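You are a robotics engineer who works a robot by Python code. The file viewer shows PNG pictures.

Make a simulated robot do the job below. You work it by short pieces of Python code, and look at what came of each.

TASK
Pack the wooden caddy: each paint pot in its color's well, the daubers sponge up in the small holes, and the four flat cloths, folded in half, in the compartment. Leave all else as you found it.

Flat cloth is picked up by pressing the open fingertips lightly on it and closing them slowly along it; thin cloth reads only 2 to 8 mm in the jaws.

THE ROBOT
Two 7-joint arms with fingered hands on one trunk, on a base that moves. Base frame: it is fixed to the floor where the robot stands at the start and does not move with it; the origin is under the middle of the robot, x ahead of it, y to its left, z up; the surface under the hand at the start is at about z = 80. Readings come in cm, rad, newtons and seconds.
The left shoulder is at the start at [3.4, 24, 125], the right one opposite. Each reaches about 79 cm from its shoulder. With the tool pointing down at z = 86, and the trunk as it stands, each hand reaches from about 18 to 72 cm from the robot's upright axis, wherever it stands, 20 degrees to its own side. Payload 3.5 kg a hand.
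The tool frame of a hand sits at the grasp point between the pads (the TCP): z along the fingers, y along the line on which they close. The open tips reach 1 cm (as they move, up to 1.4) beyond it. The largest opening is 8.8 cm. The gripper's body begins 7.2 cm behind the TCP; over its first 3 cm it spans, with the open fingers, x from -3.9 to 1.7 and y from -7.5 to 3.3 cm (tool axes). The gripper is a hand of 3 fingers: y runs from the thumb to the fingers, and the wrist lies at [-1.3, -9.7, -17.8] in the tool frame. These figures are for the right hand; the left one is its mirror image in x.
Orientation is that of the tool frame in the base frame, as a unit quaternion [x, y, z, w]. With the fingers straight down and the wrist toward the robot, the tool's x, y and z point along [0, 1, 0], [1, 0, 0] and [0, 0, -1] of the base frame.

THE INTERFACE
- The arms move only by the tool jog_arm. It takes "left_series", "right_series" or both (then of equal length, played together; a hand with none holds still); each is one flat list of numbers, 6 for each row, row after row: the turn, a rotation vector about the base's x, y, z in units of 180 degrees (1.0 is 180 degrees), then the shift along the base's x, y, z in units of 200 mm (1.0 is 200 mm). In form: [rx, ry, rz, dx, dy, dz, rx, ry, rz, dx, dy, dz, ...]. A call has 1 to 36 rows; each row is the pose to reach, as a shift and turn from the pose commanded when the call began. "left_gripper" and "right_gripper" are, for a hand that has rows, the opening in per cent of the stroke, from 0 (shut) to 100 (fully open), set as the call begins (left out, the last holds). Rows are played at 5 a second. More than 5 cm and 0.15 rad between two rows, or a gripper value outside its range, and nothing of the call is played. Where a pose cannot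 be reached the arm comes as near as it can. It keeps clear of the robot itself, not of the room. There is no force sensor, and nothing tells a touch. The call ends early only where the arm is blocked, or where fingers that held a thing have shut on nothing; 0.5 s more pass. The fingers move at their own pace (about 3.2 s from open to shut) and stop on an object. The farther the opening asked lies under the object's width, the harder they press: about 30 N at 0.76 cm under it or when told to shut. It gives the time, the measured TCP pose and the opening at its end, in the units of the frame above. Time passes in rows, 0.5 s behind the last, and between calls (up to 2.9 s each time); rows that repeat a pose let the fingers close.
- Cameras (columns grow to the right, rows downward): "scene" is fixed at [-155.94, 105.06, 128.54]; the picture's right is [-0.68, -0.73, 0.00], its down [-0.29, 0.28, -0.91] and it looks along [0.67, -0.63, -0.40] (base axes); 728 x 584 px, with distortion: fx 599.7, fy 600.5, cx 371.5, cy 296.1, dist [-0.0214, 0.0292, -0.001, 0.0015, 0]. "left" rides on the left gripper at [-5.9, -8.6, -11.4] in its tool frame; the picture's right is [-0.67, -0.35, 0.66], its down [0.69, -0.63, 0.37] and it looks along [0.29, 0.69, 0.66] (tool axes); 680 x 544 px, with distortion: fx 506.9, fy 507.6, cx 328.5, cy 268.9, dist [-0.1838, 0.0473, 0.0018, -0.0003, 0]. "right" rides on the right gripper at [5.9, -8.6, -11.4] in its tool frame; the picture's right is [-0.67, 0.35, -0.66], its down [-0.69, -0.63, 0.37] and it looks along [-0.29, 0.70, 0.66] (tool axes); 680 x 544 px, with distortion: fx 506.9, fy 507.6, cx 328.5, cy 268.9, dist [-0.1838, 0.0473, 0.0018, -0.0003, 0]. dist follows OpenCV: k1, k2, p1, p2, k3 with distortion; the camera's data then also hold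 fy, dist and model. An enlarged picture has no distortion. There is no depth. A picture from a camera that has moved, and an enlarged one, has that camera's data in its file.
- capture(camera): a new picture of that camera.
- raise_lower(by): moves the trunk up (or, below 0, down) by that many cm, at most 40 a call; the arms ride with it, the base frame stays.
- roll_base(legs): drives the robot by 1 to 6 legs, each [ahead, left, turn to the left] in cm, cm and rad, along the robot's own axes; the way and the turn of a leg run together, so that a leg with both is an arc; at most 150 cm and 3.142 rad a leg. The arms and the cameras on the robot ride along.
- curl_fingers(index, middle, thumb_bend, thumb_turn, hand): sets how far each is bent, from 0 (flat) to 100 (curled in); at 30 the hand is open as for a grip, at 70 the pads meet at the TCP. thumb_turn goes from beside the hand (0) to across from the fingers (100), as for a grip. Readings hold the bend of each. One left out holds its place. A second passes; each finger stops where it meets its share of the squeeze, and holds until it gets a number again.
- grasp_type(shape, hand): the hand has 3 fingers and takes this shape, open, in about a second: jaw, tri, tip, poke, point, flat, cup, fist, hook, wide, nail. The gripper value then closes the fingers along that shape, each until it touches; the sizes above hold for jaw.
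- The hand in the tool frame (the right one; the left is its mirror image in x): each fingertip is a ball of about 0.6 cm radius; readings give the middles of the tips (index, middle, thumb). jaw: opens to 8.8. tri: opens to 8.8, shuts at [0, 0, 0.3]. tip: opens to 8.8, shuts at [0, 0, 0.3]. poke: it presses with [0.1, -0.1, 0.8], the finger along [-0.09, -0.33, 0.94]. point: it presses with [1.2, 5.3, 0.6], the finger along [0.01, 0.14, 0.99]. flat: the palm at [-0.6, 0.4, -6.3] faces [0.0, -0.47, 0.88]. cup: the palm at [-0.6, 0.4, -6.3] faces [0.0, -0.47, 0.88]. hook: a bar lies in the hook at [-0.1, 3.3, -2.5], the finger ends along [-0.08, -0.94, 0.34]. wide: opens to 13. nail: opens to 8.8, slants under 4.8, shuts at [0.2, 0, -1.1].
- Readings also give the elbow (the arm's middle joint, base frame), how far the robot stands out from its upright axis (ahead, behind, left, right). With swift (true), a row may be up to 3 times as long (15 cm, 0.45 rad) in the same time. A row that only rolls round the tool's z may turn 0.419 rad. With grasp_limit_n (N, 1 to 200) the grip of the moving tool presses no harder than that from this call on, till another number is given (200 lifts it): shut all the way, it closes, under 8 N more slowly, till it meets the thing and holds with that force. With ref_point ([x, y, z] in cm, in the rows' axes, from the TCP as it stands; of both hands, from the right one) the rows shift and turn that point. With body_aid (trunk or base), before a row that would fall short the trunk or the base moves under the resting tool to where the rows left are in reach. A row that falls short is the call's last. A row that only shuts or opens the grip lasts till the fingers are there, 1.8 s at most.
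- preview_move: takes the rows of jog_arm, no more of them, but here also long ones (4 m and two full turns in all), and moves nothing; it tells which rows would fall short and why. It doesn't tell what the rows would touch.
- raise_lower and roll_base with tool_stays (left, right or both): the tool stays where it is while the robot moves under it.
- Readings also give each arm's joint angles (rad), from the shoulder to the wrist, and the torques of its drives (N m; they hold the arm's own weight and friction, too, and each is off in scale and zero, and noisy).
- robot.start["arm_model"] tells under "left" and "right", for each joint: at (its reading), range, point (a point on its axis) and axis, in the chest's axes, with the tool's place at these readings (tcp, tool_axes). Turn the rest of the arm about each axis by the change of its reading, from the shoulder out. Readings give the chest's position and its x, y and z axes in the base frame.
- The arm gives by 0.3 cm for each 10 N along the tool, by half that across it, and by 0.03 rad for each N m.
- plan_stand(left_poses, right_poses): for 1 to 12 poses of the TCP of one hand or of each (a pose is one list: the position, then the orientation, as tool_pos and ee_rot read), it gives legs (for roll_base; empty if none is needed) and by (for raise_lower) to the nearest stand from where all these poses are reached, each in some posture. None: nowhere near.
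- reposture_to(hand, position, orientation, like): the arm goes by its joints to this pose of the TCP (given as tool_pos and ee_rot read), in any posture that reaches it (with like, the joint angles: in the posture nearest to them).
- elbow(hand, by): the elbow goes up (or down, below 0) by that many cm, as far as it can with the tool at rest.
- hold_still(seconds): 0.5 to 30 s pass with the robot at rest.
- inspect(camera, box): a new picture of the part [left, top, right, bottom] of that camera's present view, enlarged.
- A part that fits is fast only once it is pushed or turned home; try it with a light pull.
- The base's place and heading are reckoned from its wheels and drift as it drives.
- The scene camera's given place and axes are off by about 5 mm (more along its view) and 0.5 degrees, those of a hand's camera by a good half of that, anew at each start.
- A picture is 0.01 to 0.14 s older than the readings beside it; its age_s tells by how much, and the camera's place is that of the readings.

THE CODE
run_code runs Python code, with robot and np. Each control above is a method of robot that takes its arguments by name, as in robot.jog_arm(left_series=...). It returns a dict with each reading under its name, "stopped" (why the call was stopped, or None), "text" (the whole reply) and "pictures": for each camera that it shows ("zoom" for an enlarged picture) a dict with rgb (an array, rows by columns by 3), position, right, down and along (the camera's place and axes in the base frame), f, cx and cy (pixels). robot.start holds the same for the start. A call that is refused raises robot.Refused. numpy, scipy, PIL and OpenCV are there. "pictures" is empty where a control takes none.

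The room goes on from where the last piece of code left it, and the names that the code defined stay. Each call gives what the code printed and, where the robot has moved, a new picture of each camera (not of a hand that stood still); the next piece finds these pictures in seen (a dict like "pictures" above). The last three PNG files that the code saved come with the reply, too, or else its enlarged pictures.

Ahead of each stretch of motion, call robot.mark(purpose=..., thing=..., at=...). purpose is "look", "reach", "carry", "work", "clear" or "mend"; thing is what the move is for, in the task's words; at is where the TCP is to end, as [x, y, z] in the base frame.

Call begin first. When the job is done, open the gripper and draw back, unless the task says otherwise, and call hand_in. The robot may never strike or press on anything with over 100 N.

Request:
begin()

```text
The code runs in /workdir/runs/start0.
time_s: 0.0
left_tool_pos: [43.1, 22.11, 105.14]
left_ee_rot: [0.706, 0.708, -0.001, -0.001]
left_gripper_width: 8.77
left_shape: jaw
left_bend: [30.0, 30.0, 30.0, 97.0]
left_fingertips: [[-0.48, 4.93, 0.25], [0.9, 4.99, 0.25], [-0.02, -4.99, 0.04]]
left_joint angles: [0.508, 0.618, -0.204, 2.278, 1.433, -2.421, 1.593]
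left_joint torques: [7.35, 3.87, 3.57, 3.52, -0.24, -0.02, 0.04]
left_elbow: [18.9, 39.5, 104.2]
right_tool_pos: [51.7, -14.48, 106.14]
right_ee_rot: [0.707, 0.707, -0.001, -0.001]
right_gripper_width: 8.76
right_shape: jaw
right_bend: [30.0, 30.0, 30.0, 97.0]
right_fingertips: [[0.52, 4.79, 0.16], [-0.84, 5.03, 0.31], [-0.03, -5.0, 0.11]]
right_joint angles: [0.707, -0.058, 0.026, 1.899, 0.784, -2.41, 1.042]
right_joint torques: [17.11, 0.7, -0.29, 2.92, 0.01, 0.26, 0.06]
right_elbow: [23.2, -19.7, 102.5]
trunk travel left (down, up): [-32.4, 13.0]
robot x, y, heading: [0.17, 0.23, 0.001]
stands out: [58.0, 23.0, 47.0, 31.0]
chest position: [-1.31, 0.08, 124.92]
chest axes: [[0.9988, 0.0, -0.0488], [0.0, 1.0, -0.0007], [0.0488, 0.0007, 0.9988]]
at 0 s; pictures: scene, right, left
```

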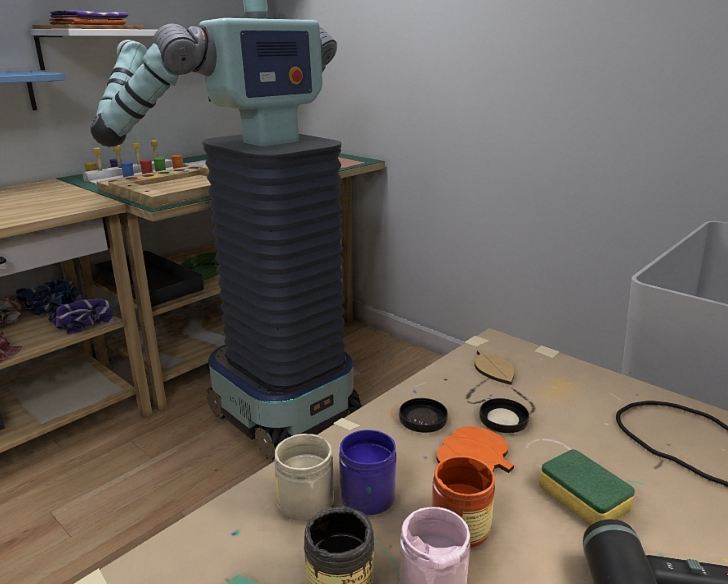

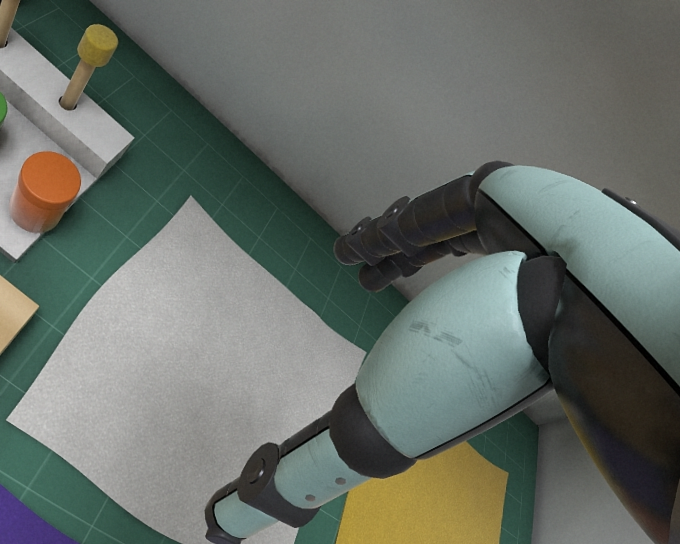

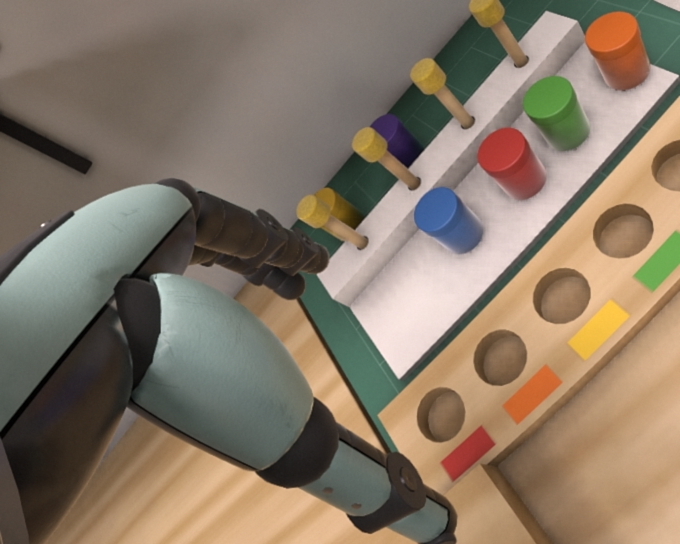

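```python
import time
from PIL import Image
print(robot.start.keys())
print(robot.start['arm_model'])
for k,v in robot.start['pictures'].items():
    print(k, {a:(b if a!='rgb' else b.shape) for a,b in v.items()})
r=robot.inspect(camera='scene', box=[50,110,230,240])
r=robot.inspect(camera='scene', box=[270,120,410,220])
print(r['text'])
```

```text
dict_keys(['stopped', 'text', 'time_s', 'left_tool_pos', 'left_ee_rot', 'left_gripper_width', 'left_shape', 'left_bend', 'left_fingertips', 'left_joint angles', 'left_joint torques', 'left_elbow', 'right_tool_pos', 'right_ee_rot', 'right_gripper_width', 'right_shape', 'right_bend', 'right_fingertips', 'right_joint angles', 'right_joint torques', 'right_elbow', 'trunk travel left (down, up)', 'robot x, y, heading', 'stands out', 'chest position', 'chest axes', 'pictures', 'arm_model'])
{'left': {'at': [0.50737, 0.61872, -0.20473, 2.27765, 1.43257, -2.42077, 1.59261], 'range': [[-1.15192, 2.96706], [-0.40143, 2.56563], [-2.56563, 2.56563], [0.03491, 2.51327], [-2.86234, 2.86234], [-2.86234, 2.86234], [-3.00197, 3.00197]], 'point': [[3.71, 17.22, 0.12], [4.68, 23.88, 0.37], [8.86, 28.81, -5.95], [21.18, 39.4, -19.68], [27.27, 34.64, -14.01], [34.52, 23.19, -0.07], [38.04, 23.2, -4.29]], 'axis': [[0.0007, -0.9551, -0.2962], [0.873, -0.1439, 0.4661], [-0.463, -0.5451, 0.6989], [-0.0272, -0.7794, -0.6259], [-0.373, 0.5888, -0.7171], [-0.9852, 0.0181, -0.1702], [-0.6404, -0.0021, 0.768]], 'slides': [False, False, False, False, False, False, False], 'tcp': [45.07, 21.96, -17.35], 'tool_axes': [[-0.0012, 1.0, 0.0018], [0.9988, 0.0011, 0.0492], [0.0492, 0.0019, -0.9988]]}, 'right': {'at': [0.70756, -0.05672, 0.02566, 1.89839, 0.78418, -2.41065, 1.04283], 'range': [[-1.15192, 2.96706], [-0.40143, 2.56563], [-2.56563, 2.56563], [0.03491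, 2.51327], [-2.86234, 2.86234], [-2.86234, 2.86234], [-3.00197, 3.00197]], 'point': [[3.71, -17.38, 0.1], [5.0, -23.98, 0.55], [10.52, -22.86, -6.51], [25.61, -19.77, -21.19], [32.81, -18.2, -15.05], [43.05, -15.91, 1.31], [46.57, -15.9, -2.91]], 'axis': [[-0.0006, -0.9555, 0.2949], [-0.7585, -0.1917, -0.6229], [0.6109, 0.1238, -0.782], [0.2075, -0.9782, 0.0072], [0.5268, 0.1179, 0.8417], [0.8948, -0.4362, 0.0953], [0.6411, 0.0008, -0.7674]], 'slides': [False, False, False, False, False, False, False], 'tcp': [53.61, -14.62, -15.96], 'tool_axes': [[-0.0001, 1.0, 0.0009], [0.9987, 0.0001, 0.0502], [0.0502, 0.0009, -0.9987]]}}
scene {'position': array([-155.94,  105.06,  128.54]), 'right': array([-0.6848, -0.7287,  0.    ]), 'down': array([-0.2944,  0.2767, -0.9148]), 'along': array([ 0.6666, -0.6265, -0.404 ]), 'f': 599.7, 'cx': 371.5, 'cy': 296.1, 'fy': 600.5, 'dist': array([-0.0214,  0.0292, -0.001 ,  0.0015,  0.    ]), 'model': 'radial', 'age_s': 0.091, 'rgb': (584, 728, 3)}
right {'position': array([ 43.14,  -8.65, 117.56]), 'right': array([ 0.3488, -0.6693,  0.6559]), 'down': array([-0.6289, -0.6861, -0.3657]), 'along': array([ 0.6949, -0.285 , -0.6603]), 'f': 506.9, 'cx': 328.5, 'cy': 268.9, 'fy': 507.6, 'dist': array([-0.1838,  0.0473,  0.0018, -0.0003,  0.    ]), 'model': 'radial', 'age_s': 0.042, 'rgb': (544, 680, 3)}
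left {'position': array([ 34.51,  16.21, 116.52]), 'right': array([-0.3479, -0.67  , -0.6558]), 'down': array([-0.6307,  0.6848, -0.3651]), 'along': array([ 0.6937,  0.2866, -0.6608]), 'f': 506.9, 'cx': 328.5, 'cy': 268.9, 'fy': 507.6, 'dist': array([-0.1838,  0.0473,  0.0018, -0.0003,  0.    ]), 'model': 'radial', 'age_s': 0.05, 'rgb': (544, 680, 3)}
5.19 times; it has an f, cx and cy of its own
at 0 s; pictures: 002_zoom.png, 003_zoom.png
```

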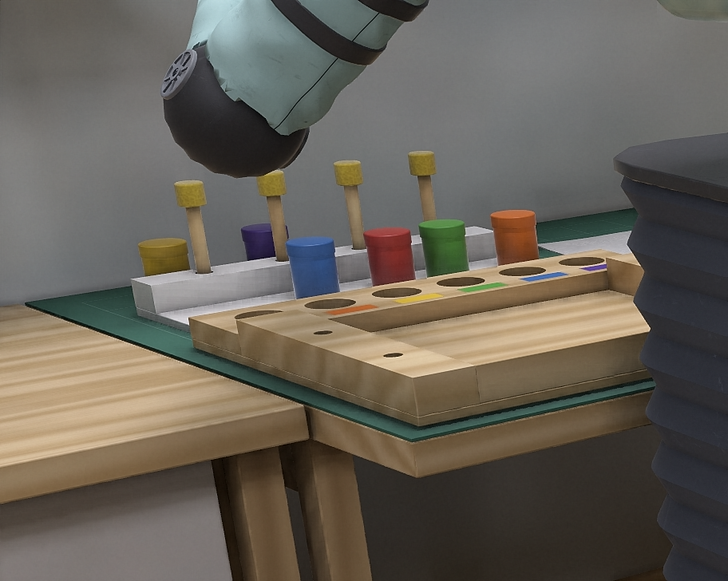

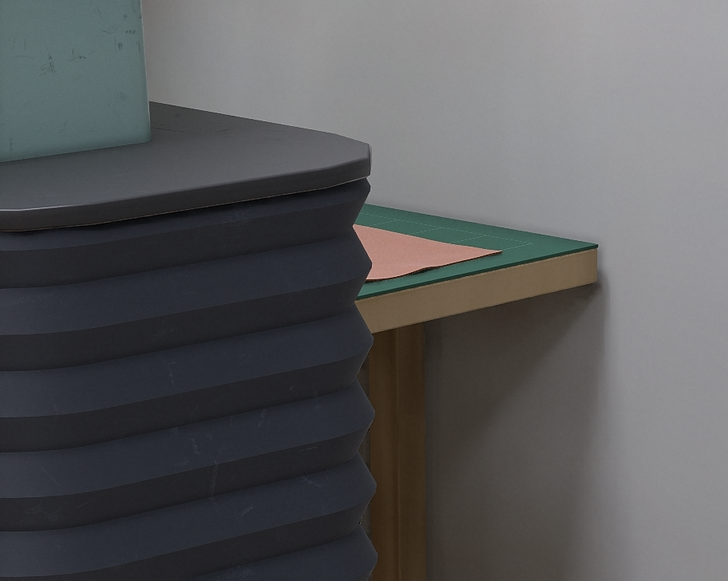

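```python
import cv2, os
from scipy.spatial.transform import Rotation as Rot
def Kd(p):
    K=np.array([[p['f'],0,p['cx']],[0,p.get('fy',p['f']),p['cy']],[0,0,1.]])
    d=np.array(p.get('dist',np.zeros(5)),float) if p.get('dist') is not None else np.zeros(5)
    return K,d
def Rm(p):
    R=np.array([p['right'],p['down'],p['along']],float)
    u,s,vt=np.linalg.svd(R); return u@vt
def ray(p,u,v):
    K,d=Kd(p)
    n=cv2.undistortPointsIter(np.array([[[u,v]]],float),K,d,None,None,(3,100,1e-9))[0,0]
    w=Rm(p).T@np.array([n[0],n[1],1.]); return w/np.linalg.norm(w)
def hit(p,u,v,z):
    w=ray(p,u,v); o=np.array(p['position']); return o+w*(z-o[2])/w[2]
def proj(p,P):
    P=np.atleast_2d(np.array(P,float)); K,d=Kd(p)
    c=(P-p['position'])@Rm(p).T
    x=c[:,0]/c[:,2]; y=c[:,1]/c[:,2]; r2=x*x+y*y
    k=1+d[0]*r2+d[1]*r2*r2+d[4]*r2**3
    xd=x*k+2*d[2]*x*y+d[3]*(r2+2*x*x); yd=y*k+d[2]*(r2+2*y*y)+2*d[3]*x*y
    out=np.stack([K[0,0]*xd+K[0,2],K[1,1]*yd+K[1,2]],1)
    out[(c[:,2]<=0)|(r2>1.6)]=-1e4
    return out
def tri(obs):
    A=np.zeros((3,3));b=np.zeros(3);L=[]
    for p,u,v in obs:
        w=ray(p,u,v);M=np.eye(3)-np.outer(w,w);A+=M;b+=M@p['position'];L.append((M,p['position']))
    X=np.linalg.solve(A,b); return X,[round(float(np.linalg.norm(M@(X-o))),2) for M,o in L]
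def ortho(p,z,xr,yr,s=15,grid=5,name=None):
    # picture up = +x, picture left = +y
    H=int((xr[1]-xr[0])*s);W=int((yr[1]-yr[0])*s)
    X,Y=np.meshgrid(xr[1]-np.arange(H)/s,yr[1]-np.arange(W)/s,indexing='ij')
    uv=proj(p,np.stack([X.ravel(),Y.ravel(),np.full(X.size,z)],1)).astype(np.float32)
    im=cv2.remap(np.ascontiguousarray(p['rgb']),uv[:,0].reshape(H,W),uv[:,1].reshape(H,W),cv2.INTER_CUBIC)
    if grid:
        ov=im.copy()
        for x in range(int(np.ceil(xr[0]/grid)*grid),int(xr[1])+1,grid):
            r_=int(round((xr[1]-x)*s));cv2.line(ov,(0,r_),(W,r_),(0,255,255),1)
        for y in range(int(np.ceil(yr[0]/grid)*grid),int(yr[1])+1,grid):
            c_=int(round((yr[1]-y)*s));cv2.line(ov,(c_,0),(c_,H),(0,255,255),1)
        im=cv2.addWeighted(im,.7,ov,.3,0)
        for x in range(int(np.ceil(xr[0]/grid)*grid),int(xr[1])+1,grid):
            cv2.putText(im,str(x),(2,int((xr[1]-x)*s)-2),0,.4,(255,0,255),1)
        for y in range(int(np.ceil(yr[0]/grid)*grid),int(yr[1])+1,grid):
            cv2.putText(im,str(y),(int((yr[1]-y)*s)+2,12),0,.4,(255,0,255),1)
    if name: Image.fromarray(im).save(name)
    return im
S0=robot.start['pictures']
ortho(S0['left'],80,(30,90),(-10,50),name='oL.png');ortho(S0['right'],80,(30,90),(-60,10),s=13,name='oR.png')
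r=robot.inspect(camera='scene', box=[70,125,195,225]); Zs=r['pictures']['zoom']
Image.fromarray(Zs['rgb']).save('z.png')
print({a:b for a,b in Zs.items() if a!='rgb'})
```

```text
{'position': array([-155.94,  105.06,  128.54]), 'right': array([-0.6848, -0.7287,  0.    ]), 'down': array([-0.2944,  0.2767, -0.9148]), 'along': array([ 0.6666, -0.6265, -0.404 ]), 'f': 3457.2, 'cx': 1748.5, 'cy': 989.7, 'age_s': 0.091}
at 0 s; pictures: oL.png, oR.png, z.png
```

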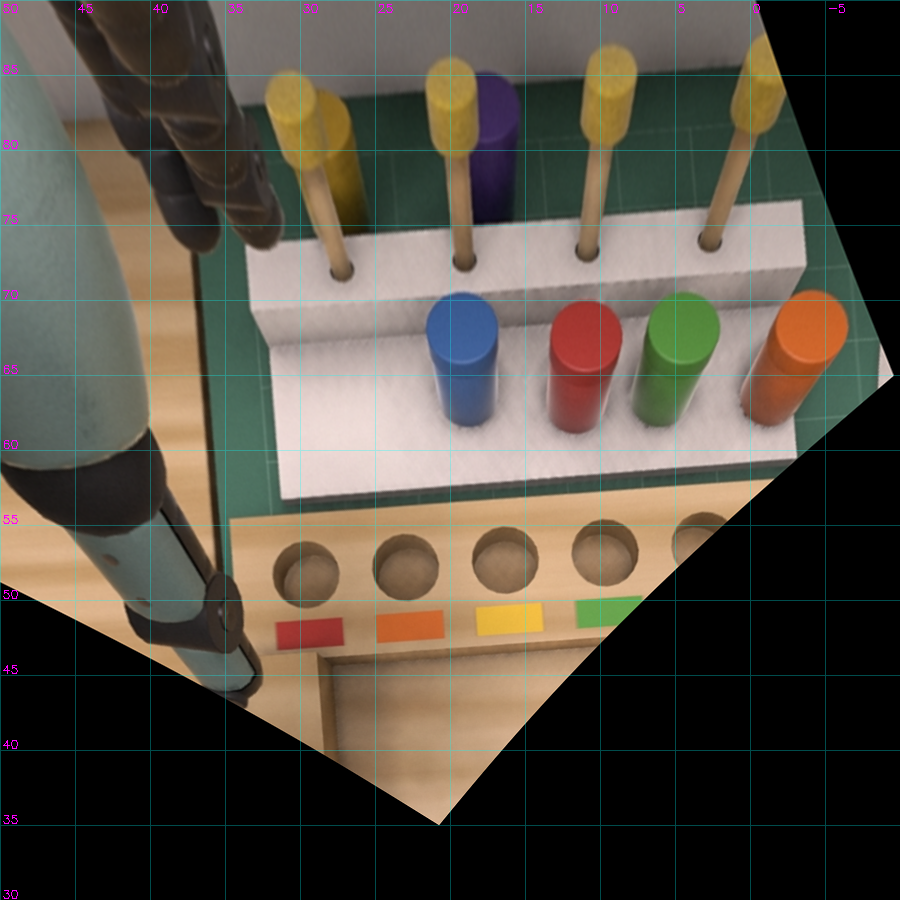

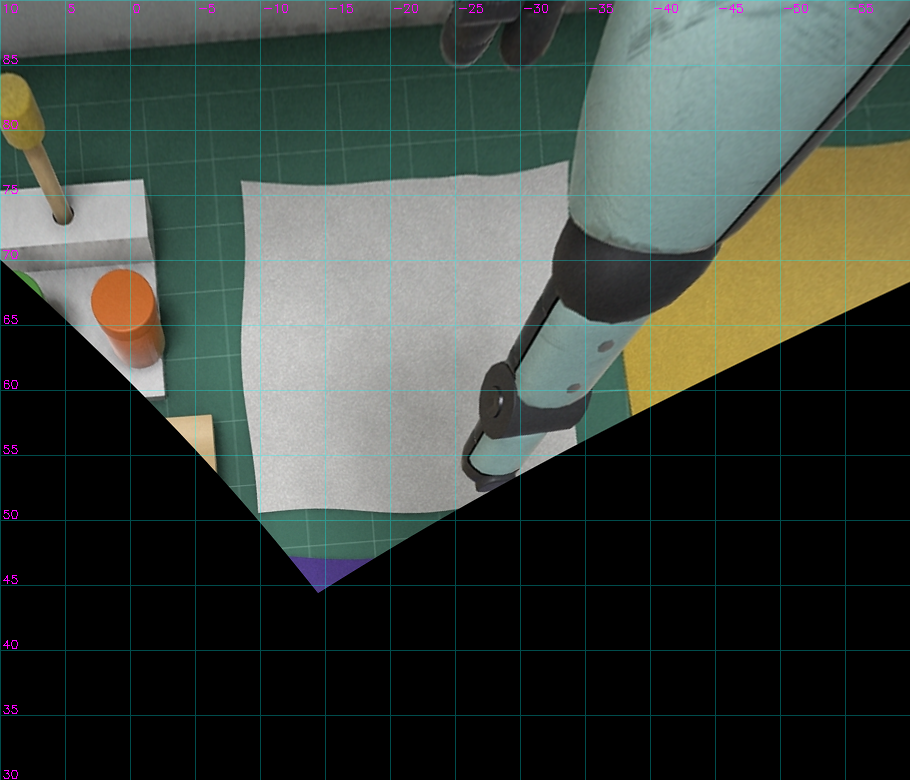

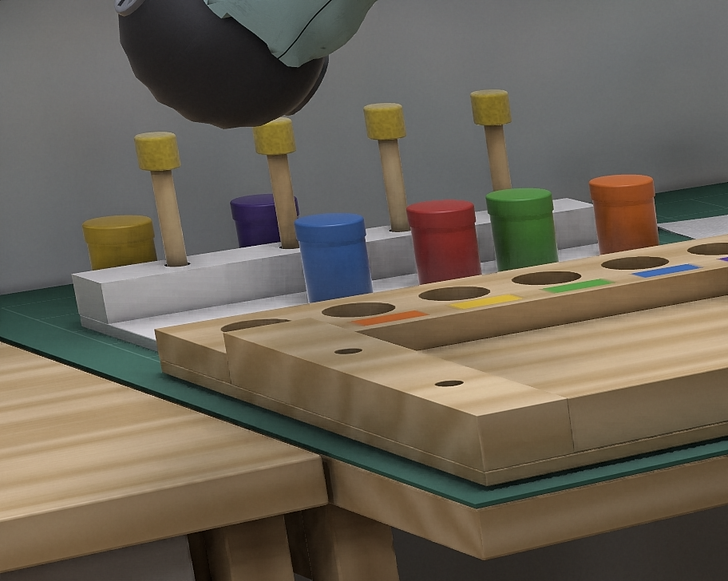

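```python
Z={}
def zoom(cam,box,key=None):
    r=robot.inspect(camera=cam,box=[int(b) for b in box]); p=r['pictures']['zoom']
    if key: Z[key]=p
    return p
zoom('left',[380,0,680,240],'L1');zoom('left',[280,90,530,290],'L2');zoom('left',[370,170,680,500],'L3')
```

```text
at 0 s; pictures: 005_zoom.png, 006_zoom.png, 007_zoom.png
```

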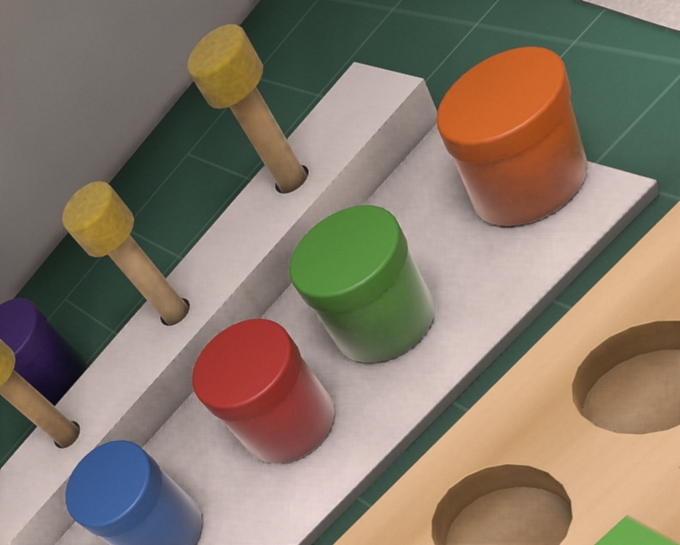

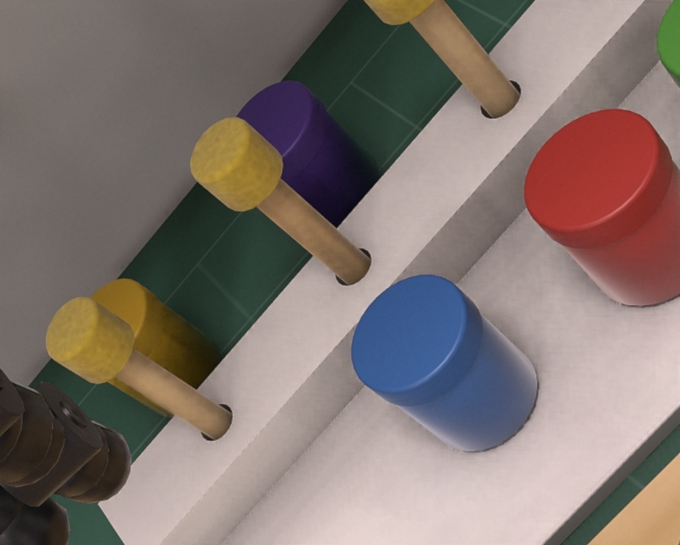

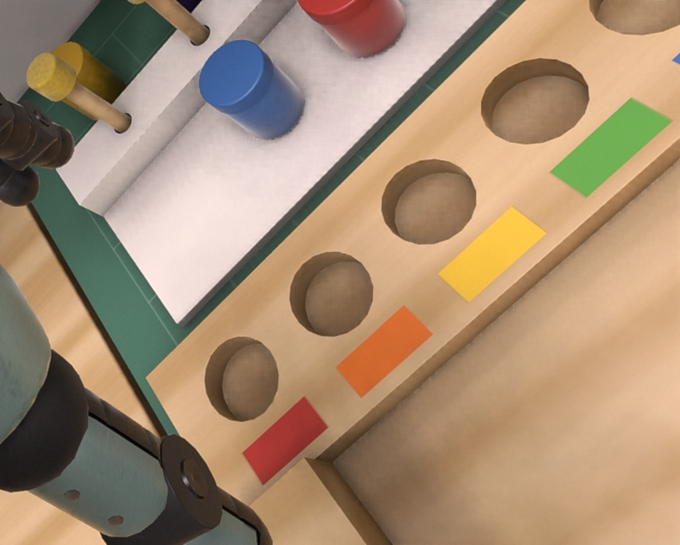

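```python
zoom('right',[0,0,300,380],'R1');zoom('scene',[130,130,230,210],'S2');zoom('scene',[70,130,170,210],'S1')
```

```text
at 0 s; pictures: 008_zoom.png, 009_zoom.png, 010_zoom.png
```

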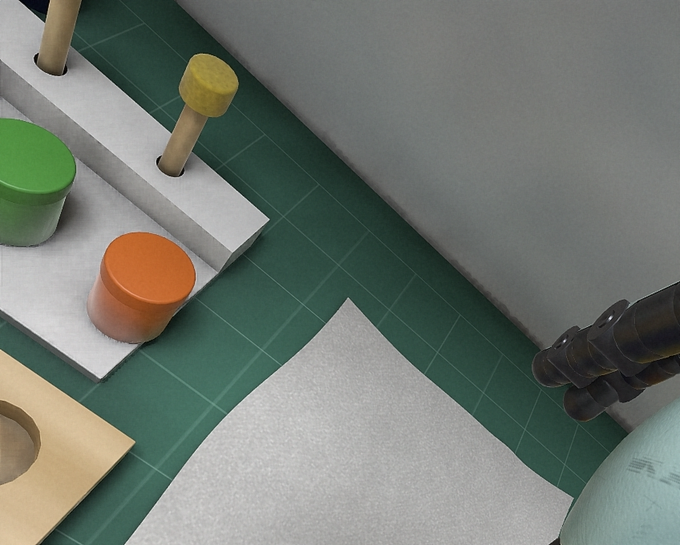

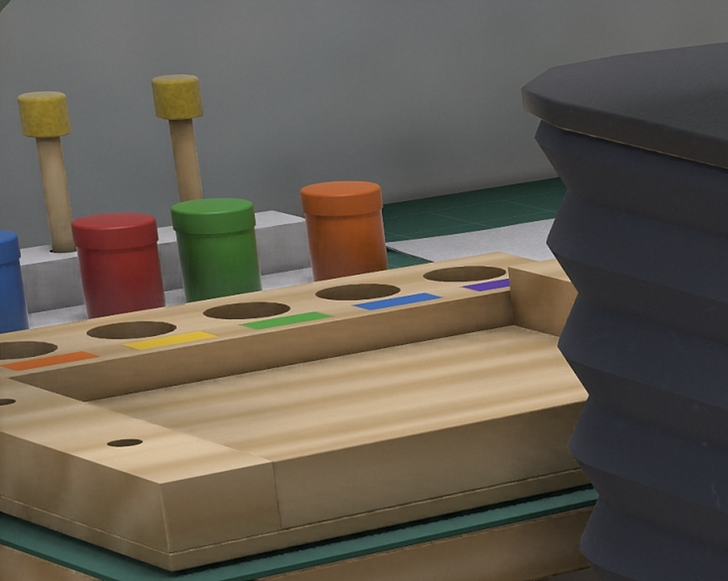

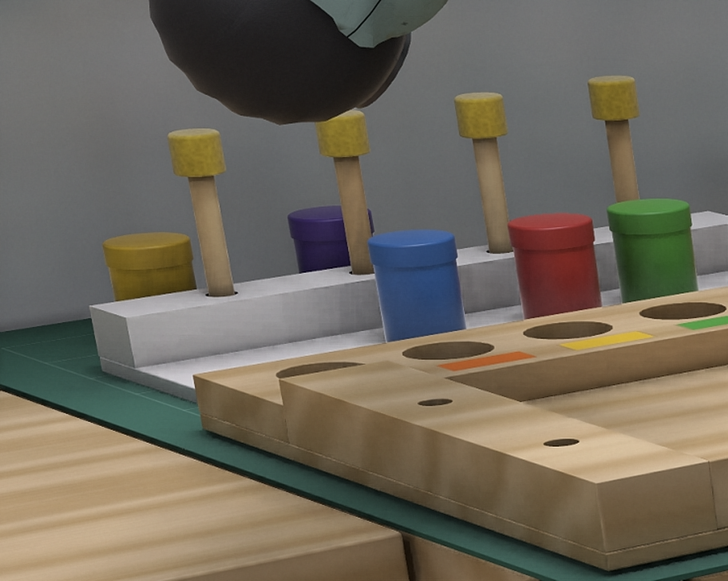

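```python
L1,L2,L3,R1,S1,S2=[Z[k] for k in ['L1','L2','L3','R1','S1','S2']]
for n,o in dict(rackFR=[(L1,354,63),(R1,269,219)],rackNR=[(L1,423,78),(R1,233,252)],plateNR=[(L1,657,180),(R1,100,378)],
 orange=[(L1,502,97),(R1,149,268)],d4=[(L1,218,52),(R1,211,75)],h4=[(L1,291,179),(R1,170,166)],h3=[(L1,175,311),(R1,51,64)]).items():
    X,e=tri(o);print(n,X.round(2),e)
print('with scene')
for n,o in dict(orange=[(L1,502,97),(S2,341,187)],d4=[(L1,218,52),(S2,176,79)],green=[(L1,346,250),(S2,212,204)],red=[(L1,243,362),(S2,114,219)],
  blue=[(L2,409,333),(S1,412,237)],d3=[(L1,89,207),(S1,478,97)],d1=[(L2,74,330),(S1,193,133)],d2=[(L2,221,151),(S1,340,115)],
  yellow=[(L2,112,311),(S1,147,240)],purple=[(L2,277,119),(S1,329,212)],
  wOr=[(L3,331,294),(S1,448,350)],wY=[(L3,429,201),(S1,568,330)],wG=[(L3,535,101),(S1,683,311)],
  cadFL=[(L3,146,378),(S1,193,375)], h1=[(L2,217,422),(S1,221,292)], sideTopCorner=[(L3,306,458),(S1,397,361)]).items():
    X,e=tri(o);print(n,X.round(2),e)
```

```text
rackFR [73.26 -1.69 83.08] [0.19, 0.19]
rackNR [69.31 -2.04 83.1 ] [0.19, 0.19]
plateNR [59.23 -2.77 80.57] [0.15, 0.15]
orange [62.9  -0.87 85.77] [0.19, 0.19]
d4 [70.51  3.91 91.06] [0.19, 0.19]
h4 [70.78  3.9  83.14] [0.17, 0.17]
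h3 [70.11 11.36 83.22] [0.18, 0.18]
with scene
orange [ 6.347e+01 -5.000e-02  8.522e+01] [1.14, 1.14]
d4 [72.45  4.26 89.92] [1.06, 1.06]
green [64.    6.9  84.91] [1.12, 1.12]
red [63.85 12.37 84.72] [1.04, 1.04]
blue [64.49 19.55 84.58] [0.89, 0.89]
d3 [72.44 11.8  89.67] [0.95, 0.95]
d1 [71.06 27.34 89.74] [0.68, 0.68]
d2 [71.87 19.54 89.65] [0.76, 0.76]
yellow [78.52 27.97 83.4 ] [0.77, 0.77]
purple [79.3  17.92 83.38] [1.05, 1.05]
wOr [51.85 23.5  81.59] [0.93, 0.93]
wY [52.28 17.17 81.66] [1.02, 1.02]
wG [52.61 10.95 81.79] [1.09, 1.09]
cadFL [55.   34.69 81.5 ] [0.74, 0.74]
h1 [70.77 27.33 81.87] [0.8, 0.8]
sideTopCorner [45.89 28.51 82.86] [0.69, 0.69]
at 0 s; pictures: none, as the robot has not moved
```

```python
from scipy.optimize import least_squares
CAL={c:np.zeros(6) for c in ['left','right','scene']}
for k,c in dict(L1='left',L2='left',L3='left',R1='right',S1='scene',S2='scene').items(): Z[k]['cam']=c
Zs['cam']='scene'
for c in S0: S0[c]['cam']=c
def cal(p,cv=None):
    cv=CAL[p['cam']] if cv is None else cv
    R=Rm(p); R2=Rot.from_rotvec(cv[:3]).as_matrix()@R
    q=dict(p); q['right'],q['down'],q['along']=R2; q['position']=np.array(p['position'])+R.T@cv[3:]
    return q
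OBS={}
def add(n,p,u,v,s=1.5): OBS.setdefault(n,[]).append((p,u,v,s))
for n,o in dict(rackFR=[(L1,354,63),(R1,269,219)],rackNR=[(L1,423,78),(R1,233,252)],plateNR=[(L1,657,180),(R1,100,378)],
 orange=[(L1,502,97),(R1,149,268),(S2,341,187)],d4=[(L1,218,52),(R1,211,75),(S2,176,79)],h4=[(L1,291,179),(R1,170,166)],h3=[(L1,175,311),(R1,51,64),(S1,498,251)],
 green=[(L1,346,250),(S2,212,204)],red=[(L1,243,362),(S2,114,219)],
  blue=[(L2,409,333),(S1,412,237)],d3=[(L1,89,207),(S1,478,97)],d1=[(L2,74,330),(S1,193,133)],d2=[(L2,221,151),(S1,340,115)],
  yellow=[(L2,112,311),(S1,147,240)],purple=[(L2,277,119),(S1,329,212)],
  wOr=[(L3,331,294),(S1,448,350)],wY=[(L3,429,201),(S1,568,330)],wG=[(L3,535,101),(S1,683,311)],
  cadFL=[(L3,146,378),(S1,193,375)], h1=[(L2,217,422),(S1,221,292)], sideTopCorner=[(L3,306,458),(S1,397,361)],
  cadFR=[(R1,136,442),(S2,503,253)],clothFL=[(R1,348,297),(S2,385,242)],rackFL=[(L3,56,168),(S1,90,305)],rackNL=[(L3,81,206),(S1,127,318)]).items():
    for p,u,v in o: add(n,p,u,v,2.5)
PTS={}
ZPRI={'clothFL':(80.1,0.3)}
def normpt(p,u,v):
    K,d=Kd(p); return cv2.undistortPointsIter(np.array([[[u,v]]],float),K,d,None,None,(3,100,1e-9))[0,0]
def BA(verbose=True):
    names=[n for n in OBS if len(OBS[n])>1]
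    cams=['left','right','scene']
    x0=np.concatenate([CAL[c] for c in cams]+[tri([(cal(p),u,v) for p,u,v,s in OBS[n]])[0] for n in names])
    ci=[];pi=[];Rs=[];Os=[];N=[];W=[]
    for i,n in enumerate(names):
        for p,u,v,s in OBS[n]:
            ci.append(cams.index(p['cam']));pi.append(i);Rs.append(Rm(p));Os.append(p['position']);N.append(normpt(p,u,v));W.append(p['f']/s)
    ci,pi,Rs,Os,N,W=map(np.array,(ci,pi,Rs,Os,N,W))
    sig=np.array([[.004]*3+[.25]*3]*2+[[.009]*3+[.5,.5,1.]]).ravel()
    def f(x):
        C=x[:18].reshape(3,6);P=x[18:].reshape(-1,3)
        dR=Rot.from_rotvec(C[:,:3]).as_matrix()
        c=np.einsum('nij,nj->ni',Rs,P[pi]-Os)-C[ci,3:]
        c=np.einsum('nij,nj->ni',dR[ci],c)
        e=(c[:,:2]/c[:,2:]-N)*W[:,None]
        zp=[(P[names.index(n),2]-z)/s for n,(z,s) in ZPRI.items() if n in names]
        return np.concatenate([e.ravel(),x[:18]/sig,zp])
    r=least_squares(f,x0,loss='soft_l1',x_scale='jac')
    for i,c in enumerate(cams): CAL[c]=r.x[6*i:6*i+6]
    e=np.linalg.norm(f(r.x)[:2*len(pi)].reshape(-1,2),axis=1)
    for i,n in enumerate(names):
        PTS[n]=r.x[18+3*i:21+3*i]
        if verbose: print(n,PTS[n].round(2),e[pi==i].round(1))
    for c in cams: print(c,np.degrees(CAL[c][:3]).round(2),CAL[c][3:].round(2))
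BA()
cS1,cS2,cZs,cS=cal(S1),cal(S2),cal(Zs),cal(S0['scene'])
print('matNL',hit(cZs,476,505,80),'cad bottom NL',hit(cZs,486,485,80))
for z in (83.4,83.8): print(z,'holes',hit(cS1,435,402,z),hit(cS1,561,442,z),'NL top',hit(cS1,598,483,z),'inner',hit(cS1,709,462,z))
print('table NR',hit(cS,385,161,80))
```

```text
rackFR [73.65 -1.69 82.83] [0.  0.1]
rackNR [69.63 -2.05 82.88] [0.1 0.1]
plateNR [59.44 -2.78 80.4 ] [0.3 0.4]
orange [63.09 -0.85 85.66] [0.3 0.3 0.3]
d4 [70.81  3.94 90.91] [0.3 0.2 0.4]
h4 [71.12  3.94 82.9 ] [0.2 0.2]
h3 [70.48 11.49 82.95] [0.2 0.1 0.3]
green [62.99  6.33 85.75] [0.2 0.4]
red [62.56 11.82 85.74] [0.2 0.3]
blue [62.97 18.89 85.76] [0.1 0.2]
d3 [70.14 11.49 90.95] [0. 0.]
d1 [68.84 26.49 91.01] [0.1 0.1]
d2 [69.48 19.   91.  ] [0.4 0.5]
yellow [76.18 27.13 84.78] [0.2 0.2]
purple [76.81 17.36 84.81] [1.1 1.6]
wOr [51.03 22.68 82.56] [0.3 0.2]
wY [51.53 16.44 82.53] [0.3 0.4]
wG [51.99 10.25 82.5 ] [0.3 0.4]
cadFL [54.04 33.63 82.55] [0.1 0. ]
h1 [68.96 26.48 83.15] [0. 0.]
sideTopCorner [45.28 27.57 83.76] [1.4 1.3]
cadFR [57.12 -6.57 82.34] [0.2 0.2]
clothFL [75.62 -9.01 79.98] [2.5 0.9]
rackFL [70.55 32.32 83.11] [0.4 0.2]
rackNL [66.37 32.05 83.06] [0. 0.]
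left [0.   0.18 0.13] [-0.13  0.01 -0.02]
right [ 0.09 -0.02 -0.01] [0.02 0.08 0.01]
scene [-0.2  -0.45 -0.  ] [ 0.01 -0.1   0.22]
matNL [14.13725572 32.94761639 80.        ] cad bottom NL [17.44585582 30.85673398 80.        ]
83.4 holes [37.39150483 29.07988749 83.4       ] [26.3908151  28.24231272 83.4       ] NL top [18.49793733 30.25349697 83.4       ] inner [18.71718358 25.2040414  83.4       ]
83.8 holes [35.67987087 29.75165871 83.8       ] [24.77666134 28.92150592 83.8       ] NL top [16.95372457 30.91486851 83.8       ] inner [17.17102802 25.91015758 83.8       ]
table NR [ 22.02820029 -72.59924416  80.        ]
at 0 s; pictures: none, as the robot has not moved
```

```python
R0=np.array([[0,1,0],[1,0,0],[0,0,-1.]]).T
def ori(yaw=0,pitch=0,roll=0):
    # pitch>0: fingers point forward (away from wrist side); roll about the hand's forward axis
    return Rot.from_euler('z',yaw,degrees=True)*Rot.from_euler('y',-pitch,degrees=True)*Rot.from_euler('x',roll,degrees=True)*Rot.from_matrix(R0)
def pose(P,R): return [float(v) for v in P]+[float(v) for v in R.as_quat()]
for P,o in [((76.2,27.1,84),(0,0)),((76.2,27.1,84),(-30,0)),((76.2,27.1,84),(-45,0)),((76.2,27.1,94),(-40,0)),((76.8,17.4,84),(0,0)),((76.8,17.4,84),(17,0)),((76.8,17.4,84),(0,-10)),((76.8,17.4,84),(-60,0)),((76.8,17.4,84),(-86,0)),((76.8,17.4,84),(0,20)),((70,4,88),(0,0)),((63,-1,84),(0,0))]:
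    r=robot.plan_stand(left_poses=[pose(P,ori(*o))]); print(P,o,r['text'])
p=zoom('scene',[160,0,420,480],'Sbody')
```

```text
(76.2, 27.1, 84) (0, 0) legs: [[7.5, -7.5, 0.0], [0.0, 0.0, -0.262]]
by: -20.0
(76.2, 27.1, 84) (-30, 0) legs: [[0.0, 15.0, 0.0], [0.0, 0.0, -0.524]]
by: -20.0
(76.2, 27.1, 84) (-45, 0) legs: [[0.0, 15.0, 0.0], [0.0, 0.0, -1.047]]
by: -20.0
(76.2, 27.1, 94) (-40, 0) legs: [[0.0, 15.0, 0.0], [0.0, 0.0, -1.047]]
by: -10.0
(76.8, 17.4, 84) (0, 0) legs: [[0.0, 0.0, -0.524]]
by: -20.0
(76.8, 17.4, 84) (17, 0) legs: [[0.0, 0.0, -0.524]]
by: -20.0
(76.8, 17.4, 84) (0, -10) legs: [[7.5, -7.5, 0.0], [0.0, 0.0, -0.262]]
by: -20.0
(76.8, 17.4, 84) (-60, 0) legs: [[7.5, -7.5, 0.0], [0.0, 0.0, -0.262]]
by: -20.0
(76.8, 17.4, 84) (-86, 0) legs: [[7.5, -7.5, 0.0], [0.0, 0.0, -0.262]]
by: -20.0
(76.8, 17.4, 84) (0, 20) legs: []
by: -30.0
(70, 4, 88) (0, 0) legs: [[7.5, 0.0, 0.0]]
by: -20.0
(63, -1, 84) (0, 0) legs: []
by: -30.0
at 0 s; pictures: scene, 023_zoom.png
```

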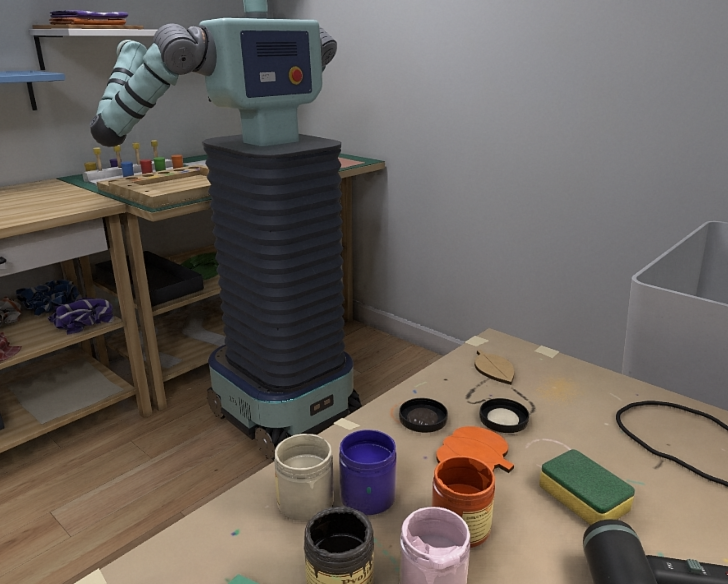

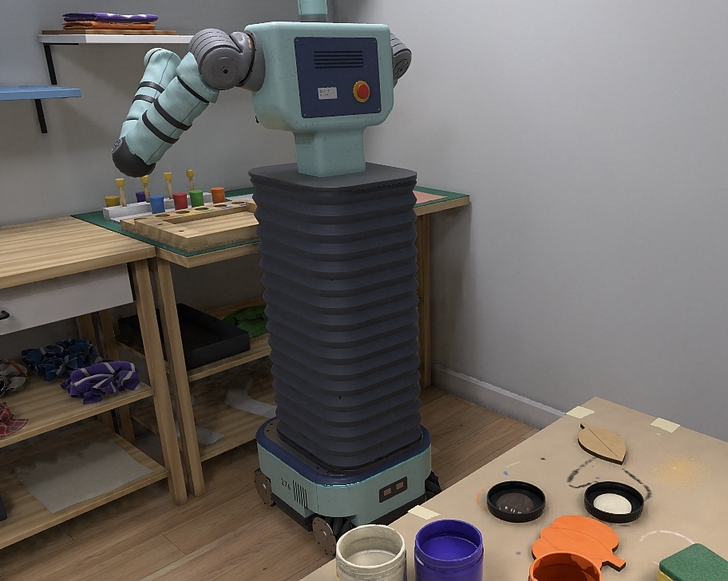

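```python
cB=cal(dict(Z['Sbody'],cam='scene'))
for z in (92,94,96,98,100):
    print(z,[hit(cB,u,v,z)[:2].round(1) for u,v in [(249,173),(340,187),(417,174)]])
print('wheels',hit(cB,264,505,0),hit(cB,325,555,0))
print('leg',hit(cB,181,502,0),'legR',hit(cB,424,385,0),'wall',hit(cB,440,385,0),hit(cB,560,425,0))
AM=robot.start['arm_model']
def fk(hand,q):
    m=AM[hand];T=np.eye(4);pts=[]
    for i in range(7):
        a=np.array(m['axis'][i]);a/=np.linalg.norm(a);p=np.array(m['point'][i])
        pts.append(T[:3,:3]@p+T[:3,3])
        Ri=Rot.from_rotvec(a*(q[i]-m['at'][i])).as_matrix();Ti=np.eye(4);Ti[:3,:3]=Ri;Ti[:3,3]=p-Ri@p;T=T@Ti
    return T[:3,:3]@np.array(m['tcp'])+T[:3,3],T[:3,:3]@np.array(m['tool_axes']).T,np.array(pts)
CH0=(np.array(robot.start['chest position']),np.array(robot.start['chest axes']).T)
def ik(hand,P,R,ch=CH0,q0=None,marg=0.05):
    m=AM[hand];rg=np.array(m['range']);q0=np.array(m['at']) if q0 is None else np.array(q0)
    Pc=ch[1].T@(np.array(P)-ch[0]);Rc=ch[1].T@R.as_matrix()
    def f(q):
        p,r,_=fk(hand,q);return np.concatenate([p-Pc,30*Rot.from_matrix(r@Rc.T).as_rotvec(),0.05*(q-q0)])
    r=least_squares(f,np.clip(q0,rg[:,0]+marg+1e-4,rg[:,1]-marg-1e-4),bounds=(rg[:,0]+marg,rg[:,1]-marg))
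    pts=fk(hand,r.x)[2]
    return r.x,np.linalg.norm(r.fun[:6]),(ch[1]@pts.T).T+ch[0]
print(CH0[1]@fk('left',AM['left']['at'])[0]+CH0[0], (CH0[1]@fk('left',AM['left']['at'])[2].T).T+CH0[0])
def chest(dx=0,dy=0,dz=0,yaw=0):
    Rz=Rot.from_euler('z',yaw).as_matrix();return (Rz@CH0[0]+[dx,dy,dz],Rz@CH0[1])
for dz in (0,-10,-20):
  for P,o in [((76.2,27.1,84),(0,0)),((76.2,27.1,84),(-30,0)),((76.8,17.4,84),(0,0)),((63,-1,84),(0,0)),((70.8,4,88),(0,0))]:
    q,e,pts=ik('left',P,ori(*o),chest(dz=dz));print(dz,P,o,round(e,2),q.round(2),pts[3].round(0))
```

```text
92 [array([47.6, -4. ]), array([ 10.2, -10.8]), array([ 12. , -40.1])]
94 [array([36.4,  1.9]), array([ 1.1, -4.4]), array([  2.8, -32.2])]
96 [array([25.3,  7.9]), array([-7.9,  1.9]), array([ -6.4, -24.2])]
98 [array([14.2, 13.9]), array([-17. ,   8.2]), array([-15.6, -16.3])]
100 [array([ 3. , 19.8]), array([-26.1,  14.6]), array([-24.7,  -8.4])]
wheels [15.66765437 19.94749984  0.        ] [-16.4111177  19.8722171   0.       ]
leg [34.35418033 37.45598925  0.        ] legR [ 45.02345703 -70.54971496   0.        ] wall [ 40.54772009 -75.30463295   0.        ] [-14.32188151 -84.46219903   0.        ]
[ 42.859236  22.027855 105.376032] [[  2.401404  17.300084 124.846754]
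 [  3.38244   23.960259 125.044456]
 [  7.249008  28.885835 118.524605]
 [ 18.8842    39.466224 104.202452]
 [ 25.243588  34.710193 109.571788]
 [ 33.16516   23.269951 123.149275]
 [ 36.475     23.276997 118.762556]]
0 (76.2, 27.1, 84) (0, 0) 7.33 [ 1.21  0.36 -1.47  0.2   1.77 -0.5   0.24] [ 32.  26. 114.]
0 (76.2, 27.1, 84) (-30, 0) 9.15 [ 1.2   0.23  1.46  0.2  -0.25 -0.82 -0.89] [ 32.  27. 115.]
0 (76.8, 17.4, 84) (0, 0) 7.88 [ 1.25  0.22 -1.49  0.2   1.55 -0.52  0.54] [ 32.  21. 115.]
0 (63, -1, 84) (0, 0) 0.42 [ 1.26 -0.11 -1.28  0.2   1.   -0.77  1.09] [ 29.  12. 114.]
0 (70.8, 4, 88) (0, 0) 3.67 [ 1.35  0.03 -1.48  0.2   1.39 -0.71  0.88] [ 32.  15. 116.]
-10 (76.2, 27.1, 84) (0, 0) 4.46 [ 1.35  0.41 -1.43  0.2   1.85 -0.7   0.25] [ 34.  26. 109.]
-10 (76.2, 27.1, 84) (-30, 0) 6.43 [ 1.26  0.37 -0.    0.19  1.04 -0.97 -0.56] [ 34.  28. 109.]
-10 (76.8, 17.4, 84) (0, 0) 5.0 [ 1.39  0.26 -1.47  0.2   1.7  -0.71  0.49] [ 34.  21. 109.]
-10 (63, -1, 84) (0, 0) 0.0 [ 1.15  0.07 -0.74  0.82  0.71 -1.36  1.23] [ 31.  18. 103.]
-10 (70.8, 4, 88) (0, 0) 1.32 [ 1.5   0.06 -1.37  0.2   1.5  -0.92  0.83] [ 33.  14. 111.]
-20 (76.2, 27.1, 84) (0, 0) 3.0 [ 1.49  0.46 -1.38  0.2   1.88 -0.91  0.28] [ 35.  26. 104.]
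-20 (76.2, 27.1, 84) (-30, 0) 5.03 [ 1.48  0.33  1.42  0.2  -0.28 -1.17 -0.58] [ 34.  28. 104.]
-20 (76.8, 17.4, 84) (0, 0) 3.53 [ 1.54  0.31 -1.44  0.2   1.81 -0.91  0.49] [ 35.  21. 104.]
-20 (63, -1, 84) (0, 0) 0.0 [ 1.25  0.12 -0.62  0.99  0.87 -1.66  1.29] [32. 19. 96.]
-20 (70.8, 4, 88) (0, 0) 0.43 [ 1.64  0.1  -1.09  0.2   1.4  -1.15  0.81] [ 33.  14. 106.]
at 0 s; pictures: none, as the robot has not moved
```

```python
ST=dict(robot.start)
def cur(h): return np.array(ST[h+'_tool_pos']),Rot.from_quat(ST[h+'_ee_rot'])
def rows_to(h,wps,P0=None,Rc=None):
    if P0 is None: P0,Rc=cur(h)
    out=[]
    for P,R in wps: out+=list((R*Rc.inv()).as_rotvec()/np.pi)+list((np.array(P)-P0)/20)
    return [float(v) for v in out]
for P,o in [((76.8,17.4,84),(0,0)),((76.8,17.4,84),(0,20)),((76.2,27.1,84),(-35,0)),((63,-1,84),(0,0)),((63,18.9,84),(0,0)),((70.8,4,88),(0,0))]:
    r=robot.preview_move(left_series=rows_to('left',[(P,ori(*o))]));print(P,o,r['text'],'\n')
for P,o in [((76.8,17.4,84),(0,0)),((76.2,27.1,84),(0,0)),((70.8,4,88),(0,0))]:
    r=robot.preview_move(right_series=rows_to('right',[(P,ori(*o))]));print('R',P,o,r['text'],'\n')
zoom('scene',[185,90,365,210]);zoom('scene',[190,320,380,480]);zoom('scene',[60,170,240,420])
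```

```text
(76.8, 17.4, 84) (0, 0) left hand would fall short: row 1 (row 1: the arm is stretched; short by 8.5 cm and 0.0 rad; the last pose is in reach with the trunk moved by -25.0 cm; with body_aid the robot looks for a place from which the rows are in reach)
left fingertips at the last pose, as now bent (base frame): [[81.6, 16.8, 84.0], [81.7, 18.2, 83.9], [71.7, 17.3, 84.1]] 

(76.8, 17.4, 84) (0, 20) left hand would fall short: row 1 (row 1: the arm is stretched; short by 5.4 cm and 0.035 rad; the last pose is in reach with the trunk moved by -15.0 cm; with body_aid the robot looks for a place from which the rows are in reach)
left fingertips at the last pose, as now bent (base frame): [[81.4, 16.8, 85.7], [81.5, 18.2, 85.6], [72.0, 17.3, 82.4]] 

(76.2, 27.1, 84) (-35, 0) left hand would fall short: row 1 (row 1: the arm is stretched; short by 9.8 cm and 0.14 rad; the last pose is in reach with the trunk moved by -30.0 cm; with body_aid the robot looks for a place from which the rows are in reach)
left fingertips at the last pose, as now bent (base frame): [[79.8, 23.8, 84.0], [80.7, 24.9, 83.9], [72.0, 29.9, 84.1]] 

(63, -1, 84) (0, 0) left hand would fall short: row 1 (row 1: the arm is stretched; short by 0.5 cm and 0.0 rad; the last pose is in reach with the trunk moved by -10.0 cm; with body_aid the robot looks for a place from which the rows are in reach)
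left fingertips at the last pose, as now bent (base frame): [[67.8, -1.6, 84.0], [67.9, -0.2, 83.9], [57.9, -1.1, 84.1]] 

(63, 18.9, 84) (0, 0) every row is in reach
left fingertips at the last pose, as now bent (base frame): [[67.8, 18.3, 84.0], [67.9, 19.7, 83.9], [57.9, 18.8, 84.1]] 

(70.8, 4, 88) (0, 0) left hand would fall short: row 1 (row 1: the arm is stretched; short by 4.0 cm and 0.0 rad; the last pose is in reach with the trunk moved by -15.0 cm; with body_aid the robot looks for a place from which the rows are in reach)
left fingertips at the last pose, as now bent (base frame): [[75.6, 3.4, 88.0], [75.7, 4.8, 87.9], [65.7, 3.9, 88.1]] 

R (76.8, 17.4, 84) (0, 0) right hand would fall short: row 1 (row 1: the arm is stretched; short by 20.7 cm and 0.0 rad; no clear posture reaches the last pose from here; it does with the base 7.1 cm ahead and 7.1 to the left and the trunk moved by -30.0; with body_aid the robot looks for a place from which the rows are in reach)
right fingertips at the last pose, as now bent (base frame): [[81.6, 17.8, 84.0], [81.7, 16.4, 83.9], [71.7, 17.3, 84.0]] 

R (76.2, 27.1, 84) (0, 0) right hand would fall short: row 1 (row 1: the arm is stretched; short by 26.4 cm and 0.0 rad; no clear posture reaches the last pose from here; it does with the base 14.1 cm ahead and 14.1 to the left and the trunk moved by -30.0; with body_aid the robot looks for a place from which the rows are in reach)
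right fingertips at the last pose, as now bent (base frame): [[81.0, 27.5, 84.0], [81.1, 26.1, 83.9], [71.1, 27.0, 84.0]] 

R (70.8, 4, 88) (0, 0) right hand would fall short: row 1 (row 1: the arm is stretched; short by 7.3 cm and 0.0 rad; the last pose is in reach with the trunk moved by -25.0 cm; with body_aid the robot looks for a place from which the rows are in reach)
right fingertips at the last pose, as now bent (base frame): [[75.6, 4.4, 88.0], [75.7, 3.0, 87.9], [65.7, 3.9, 88.0]]
at 0 s; pictures: scene, 034_zoom.png, 035_zoom.png, 036_zoom.png
```

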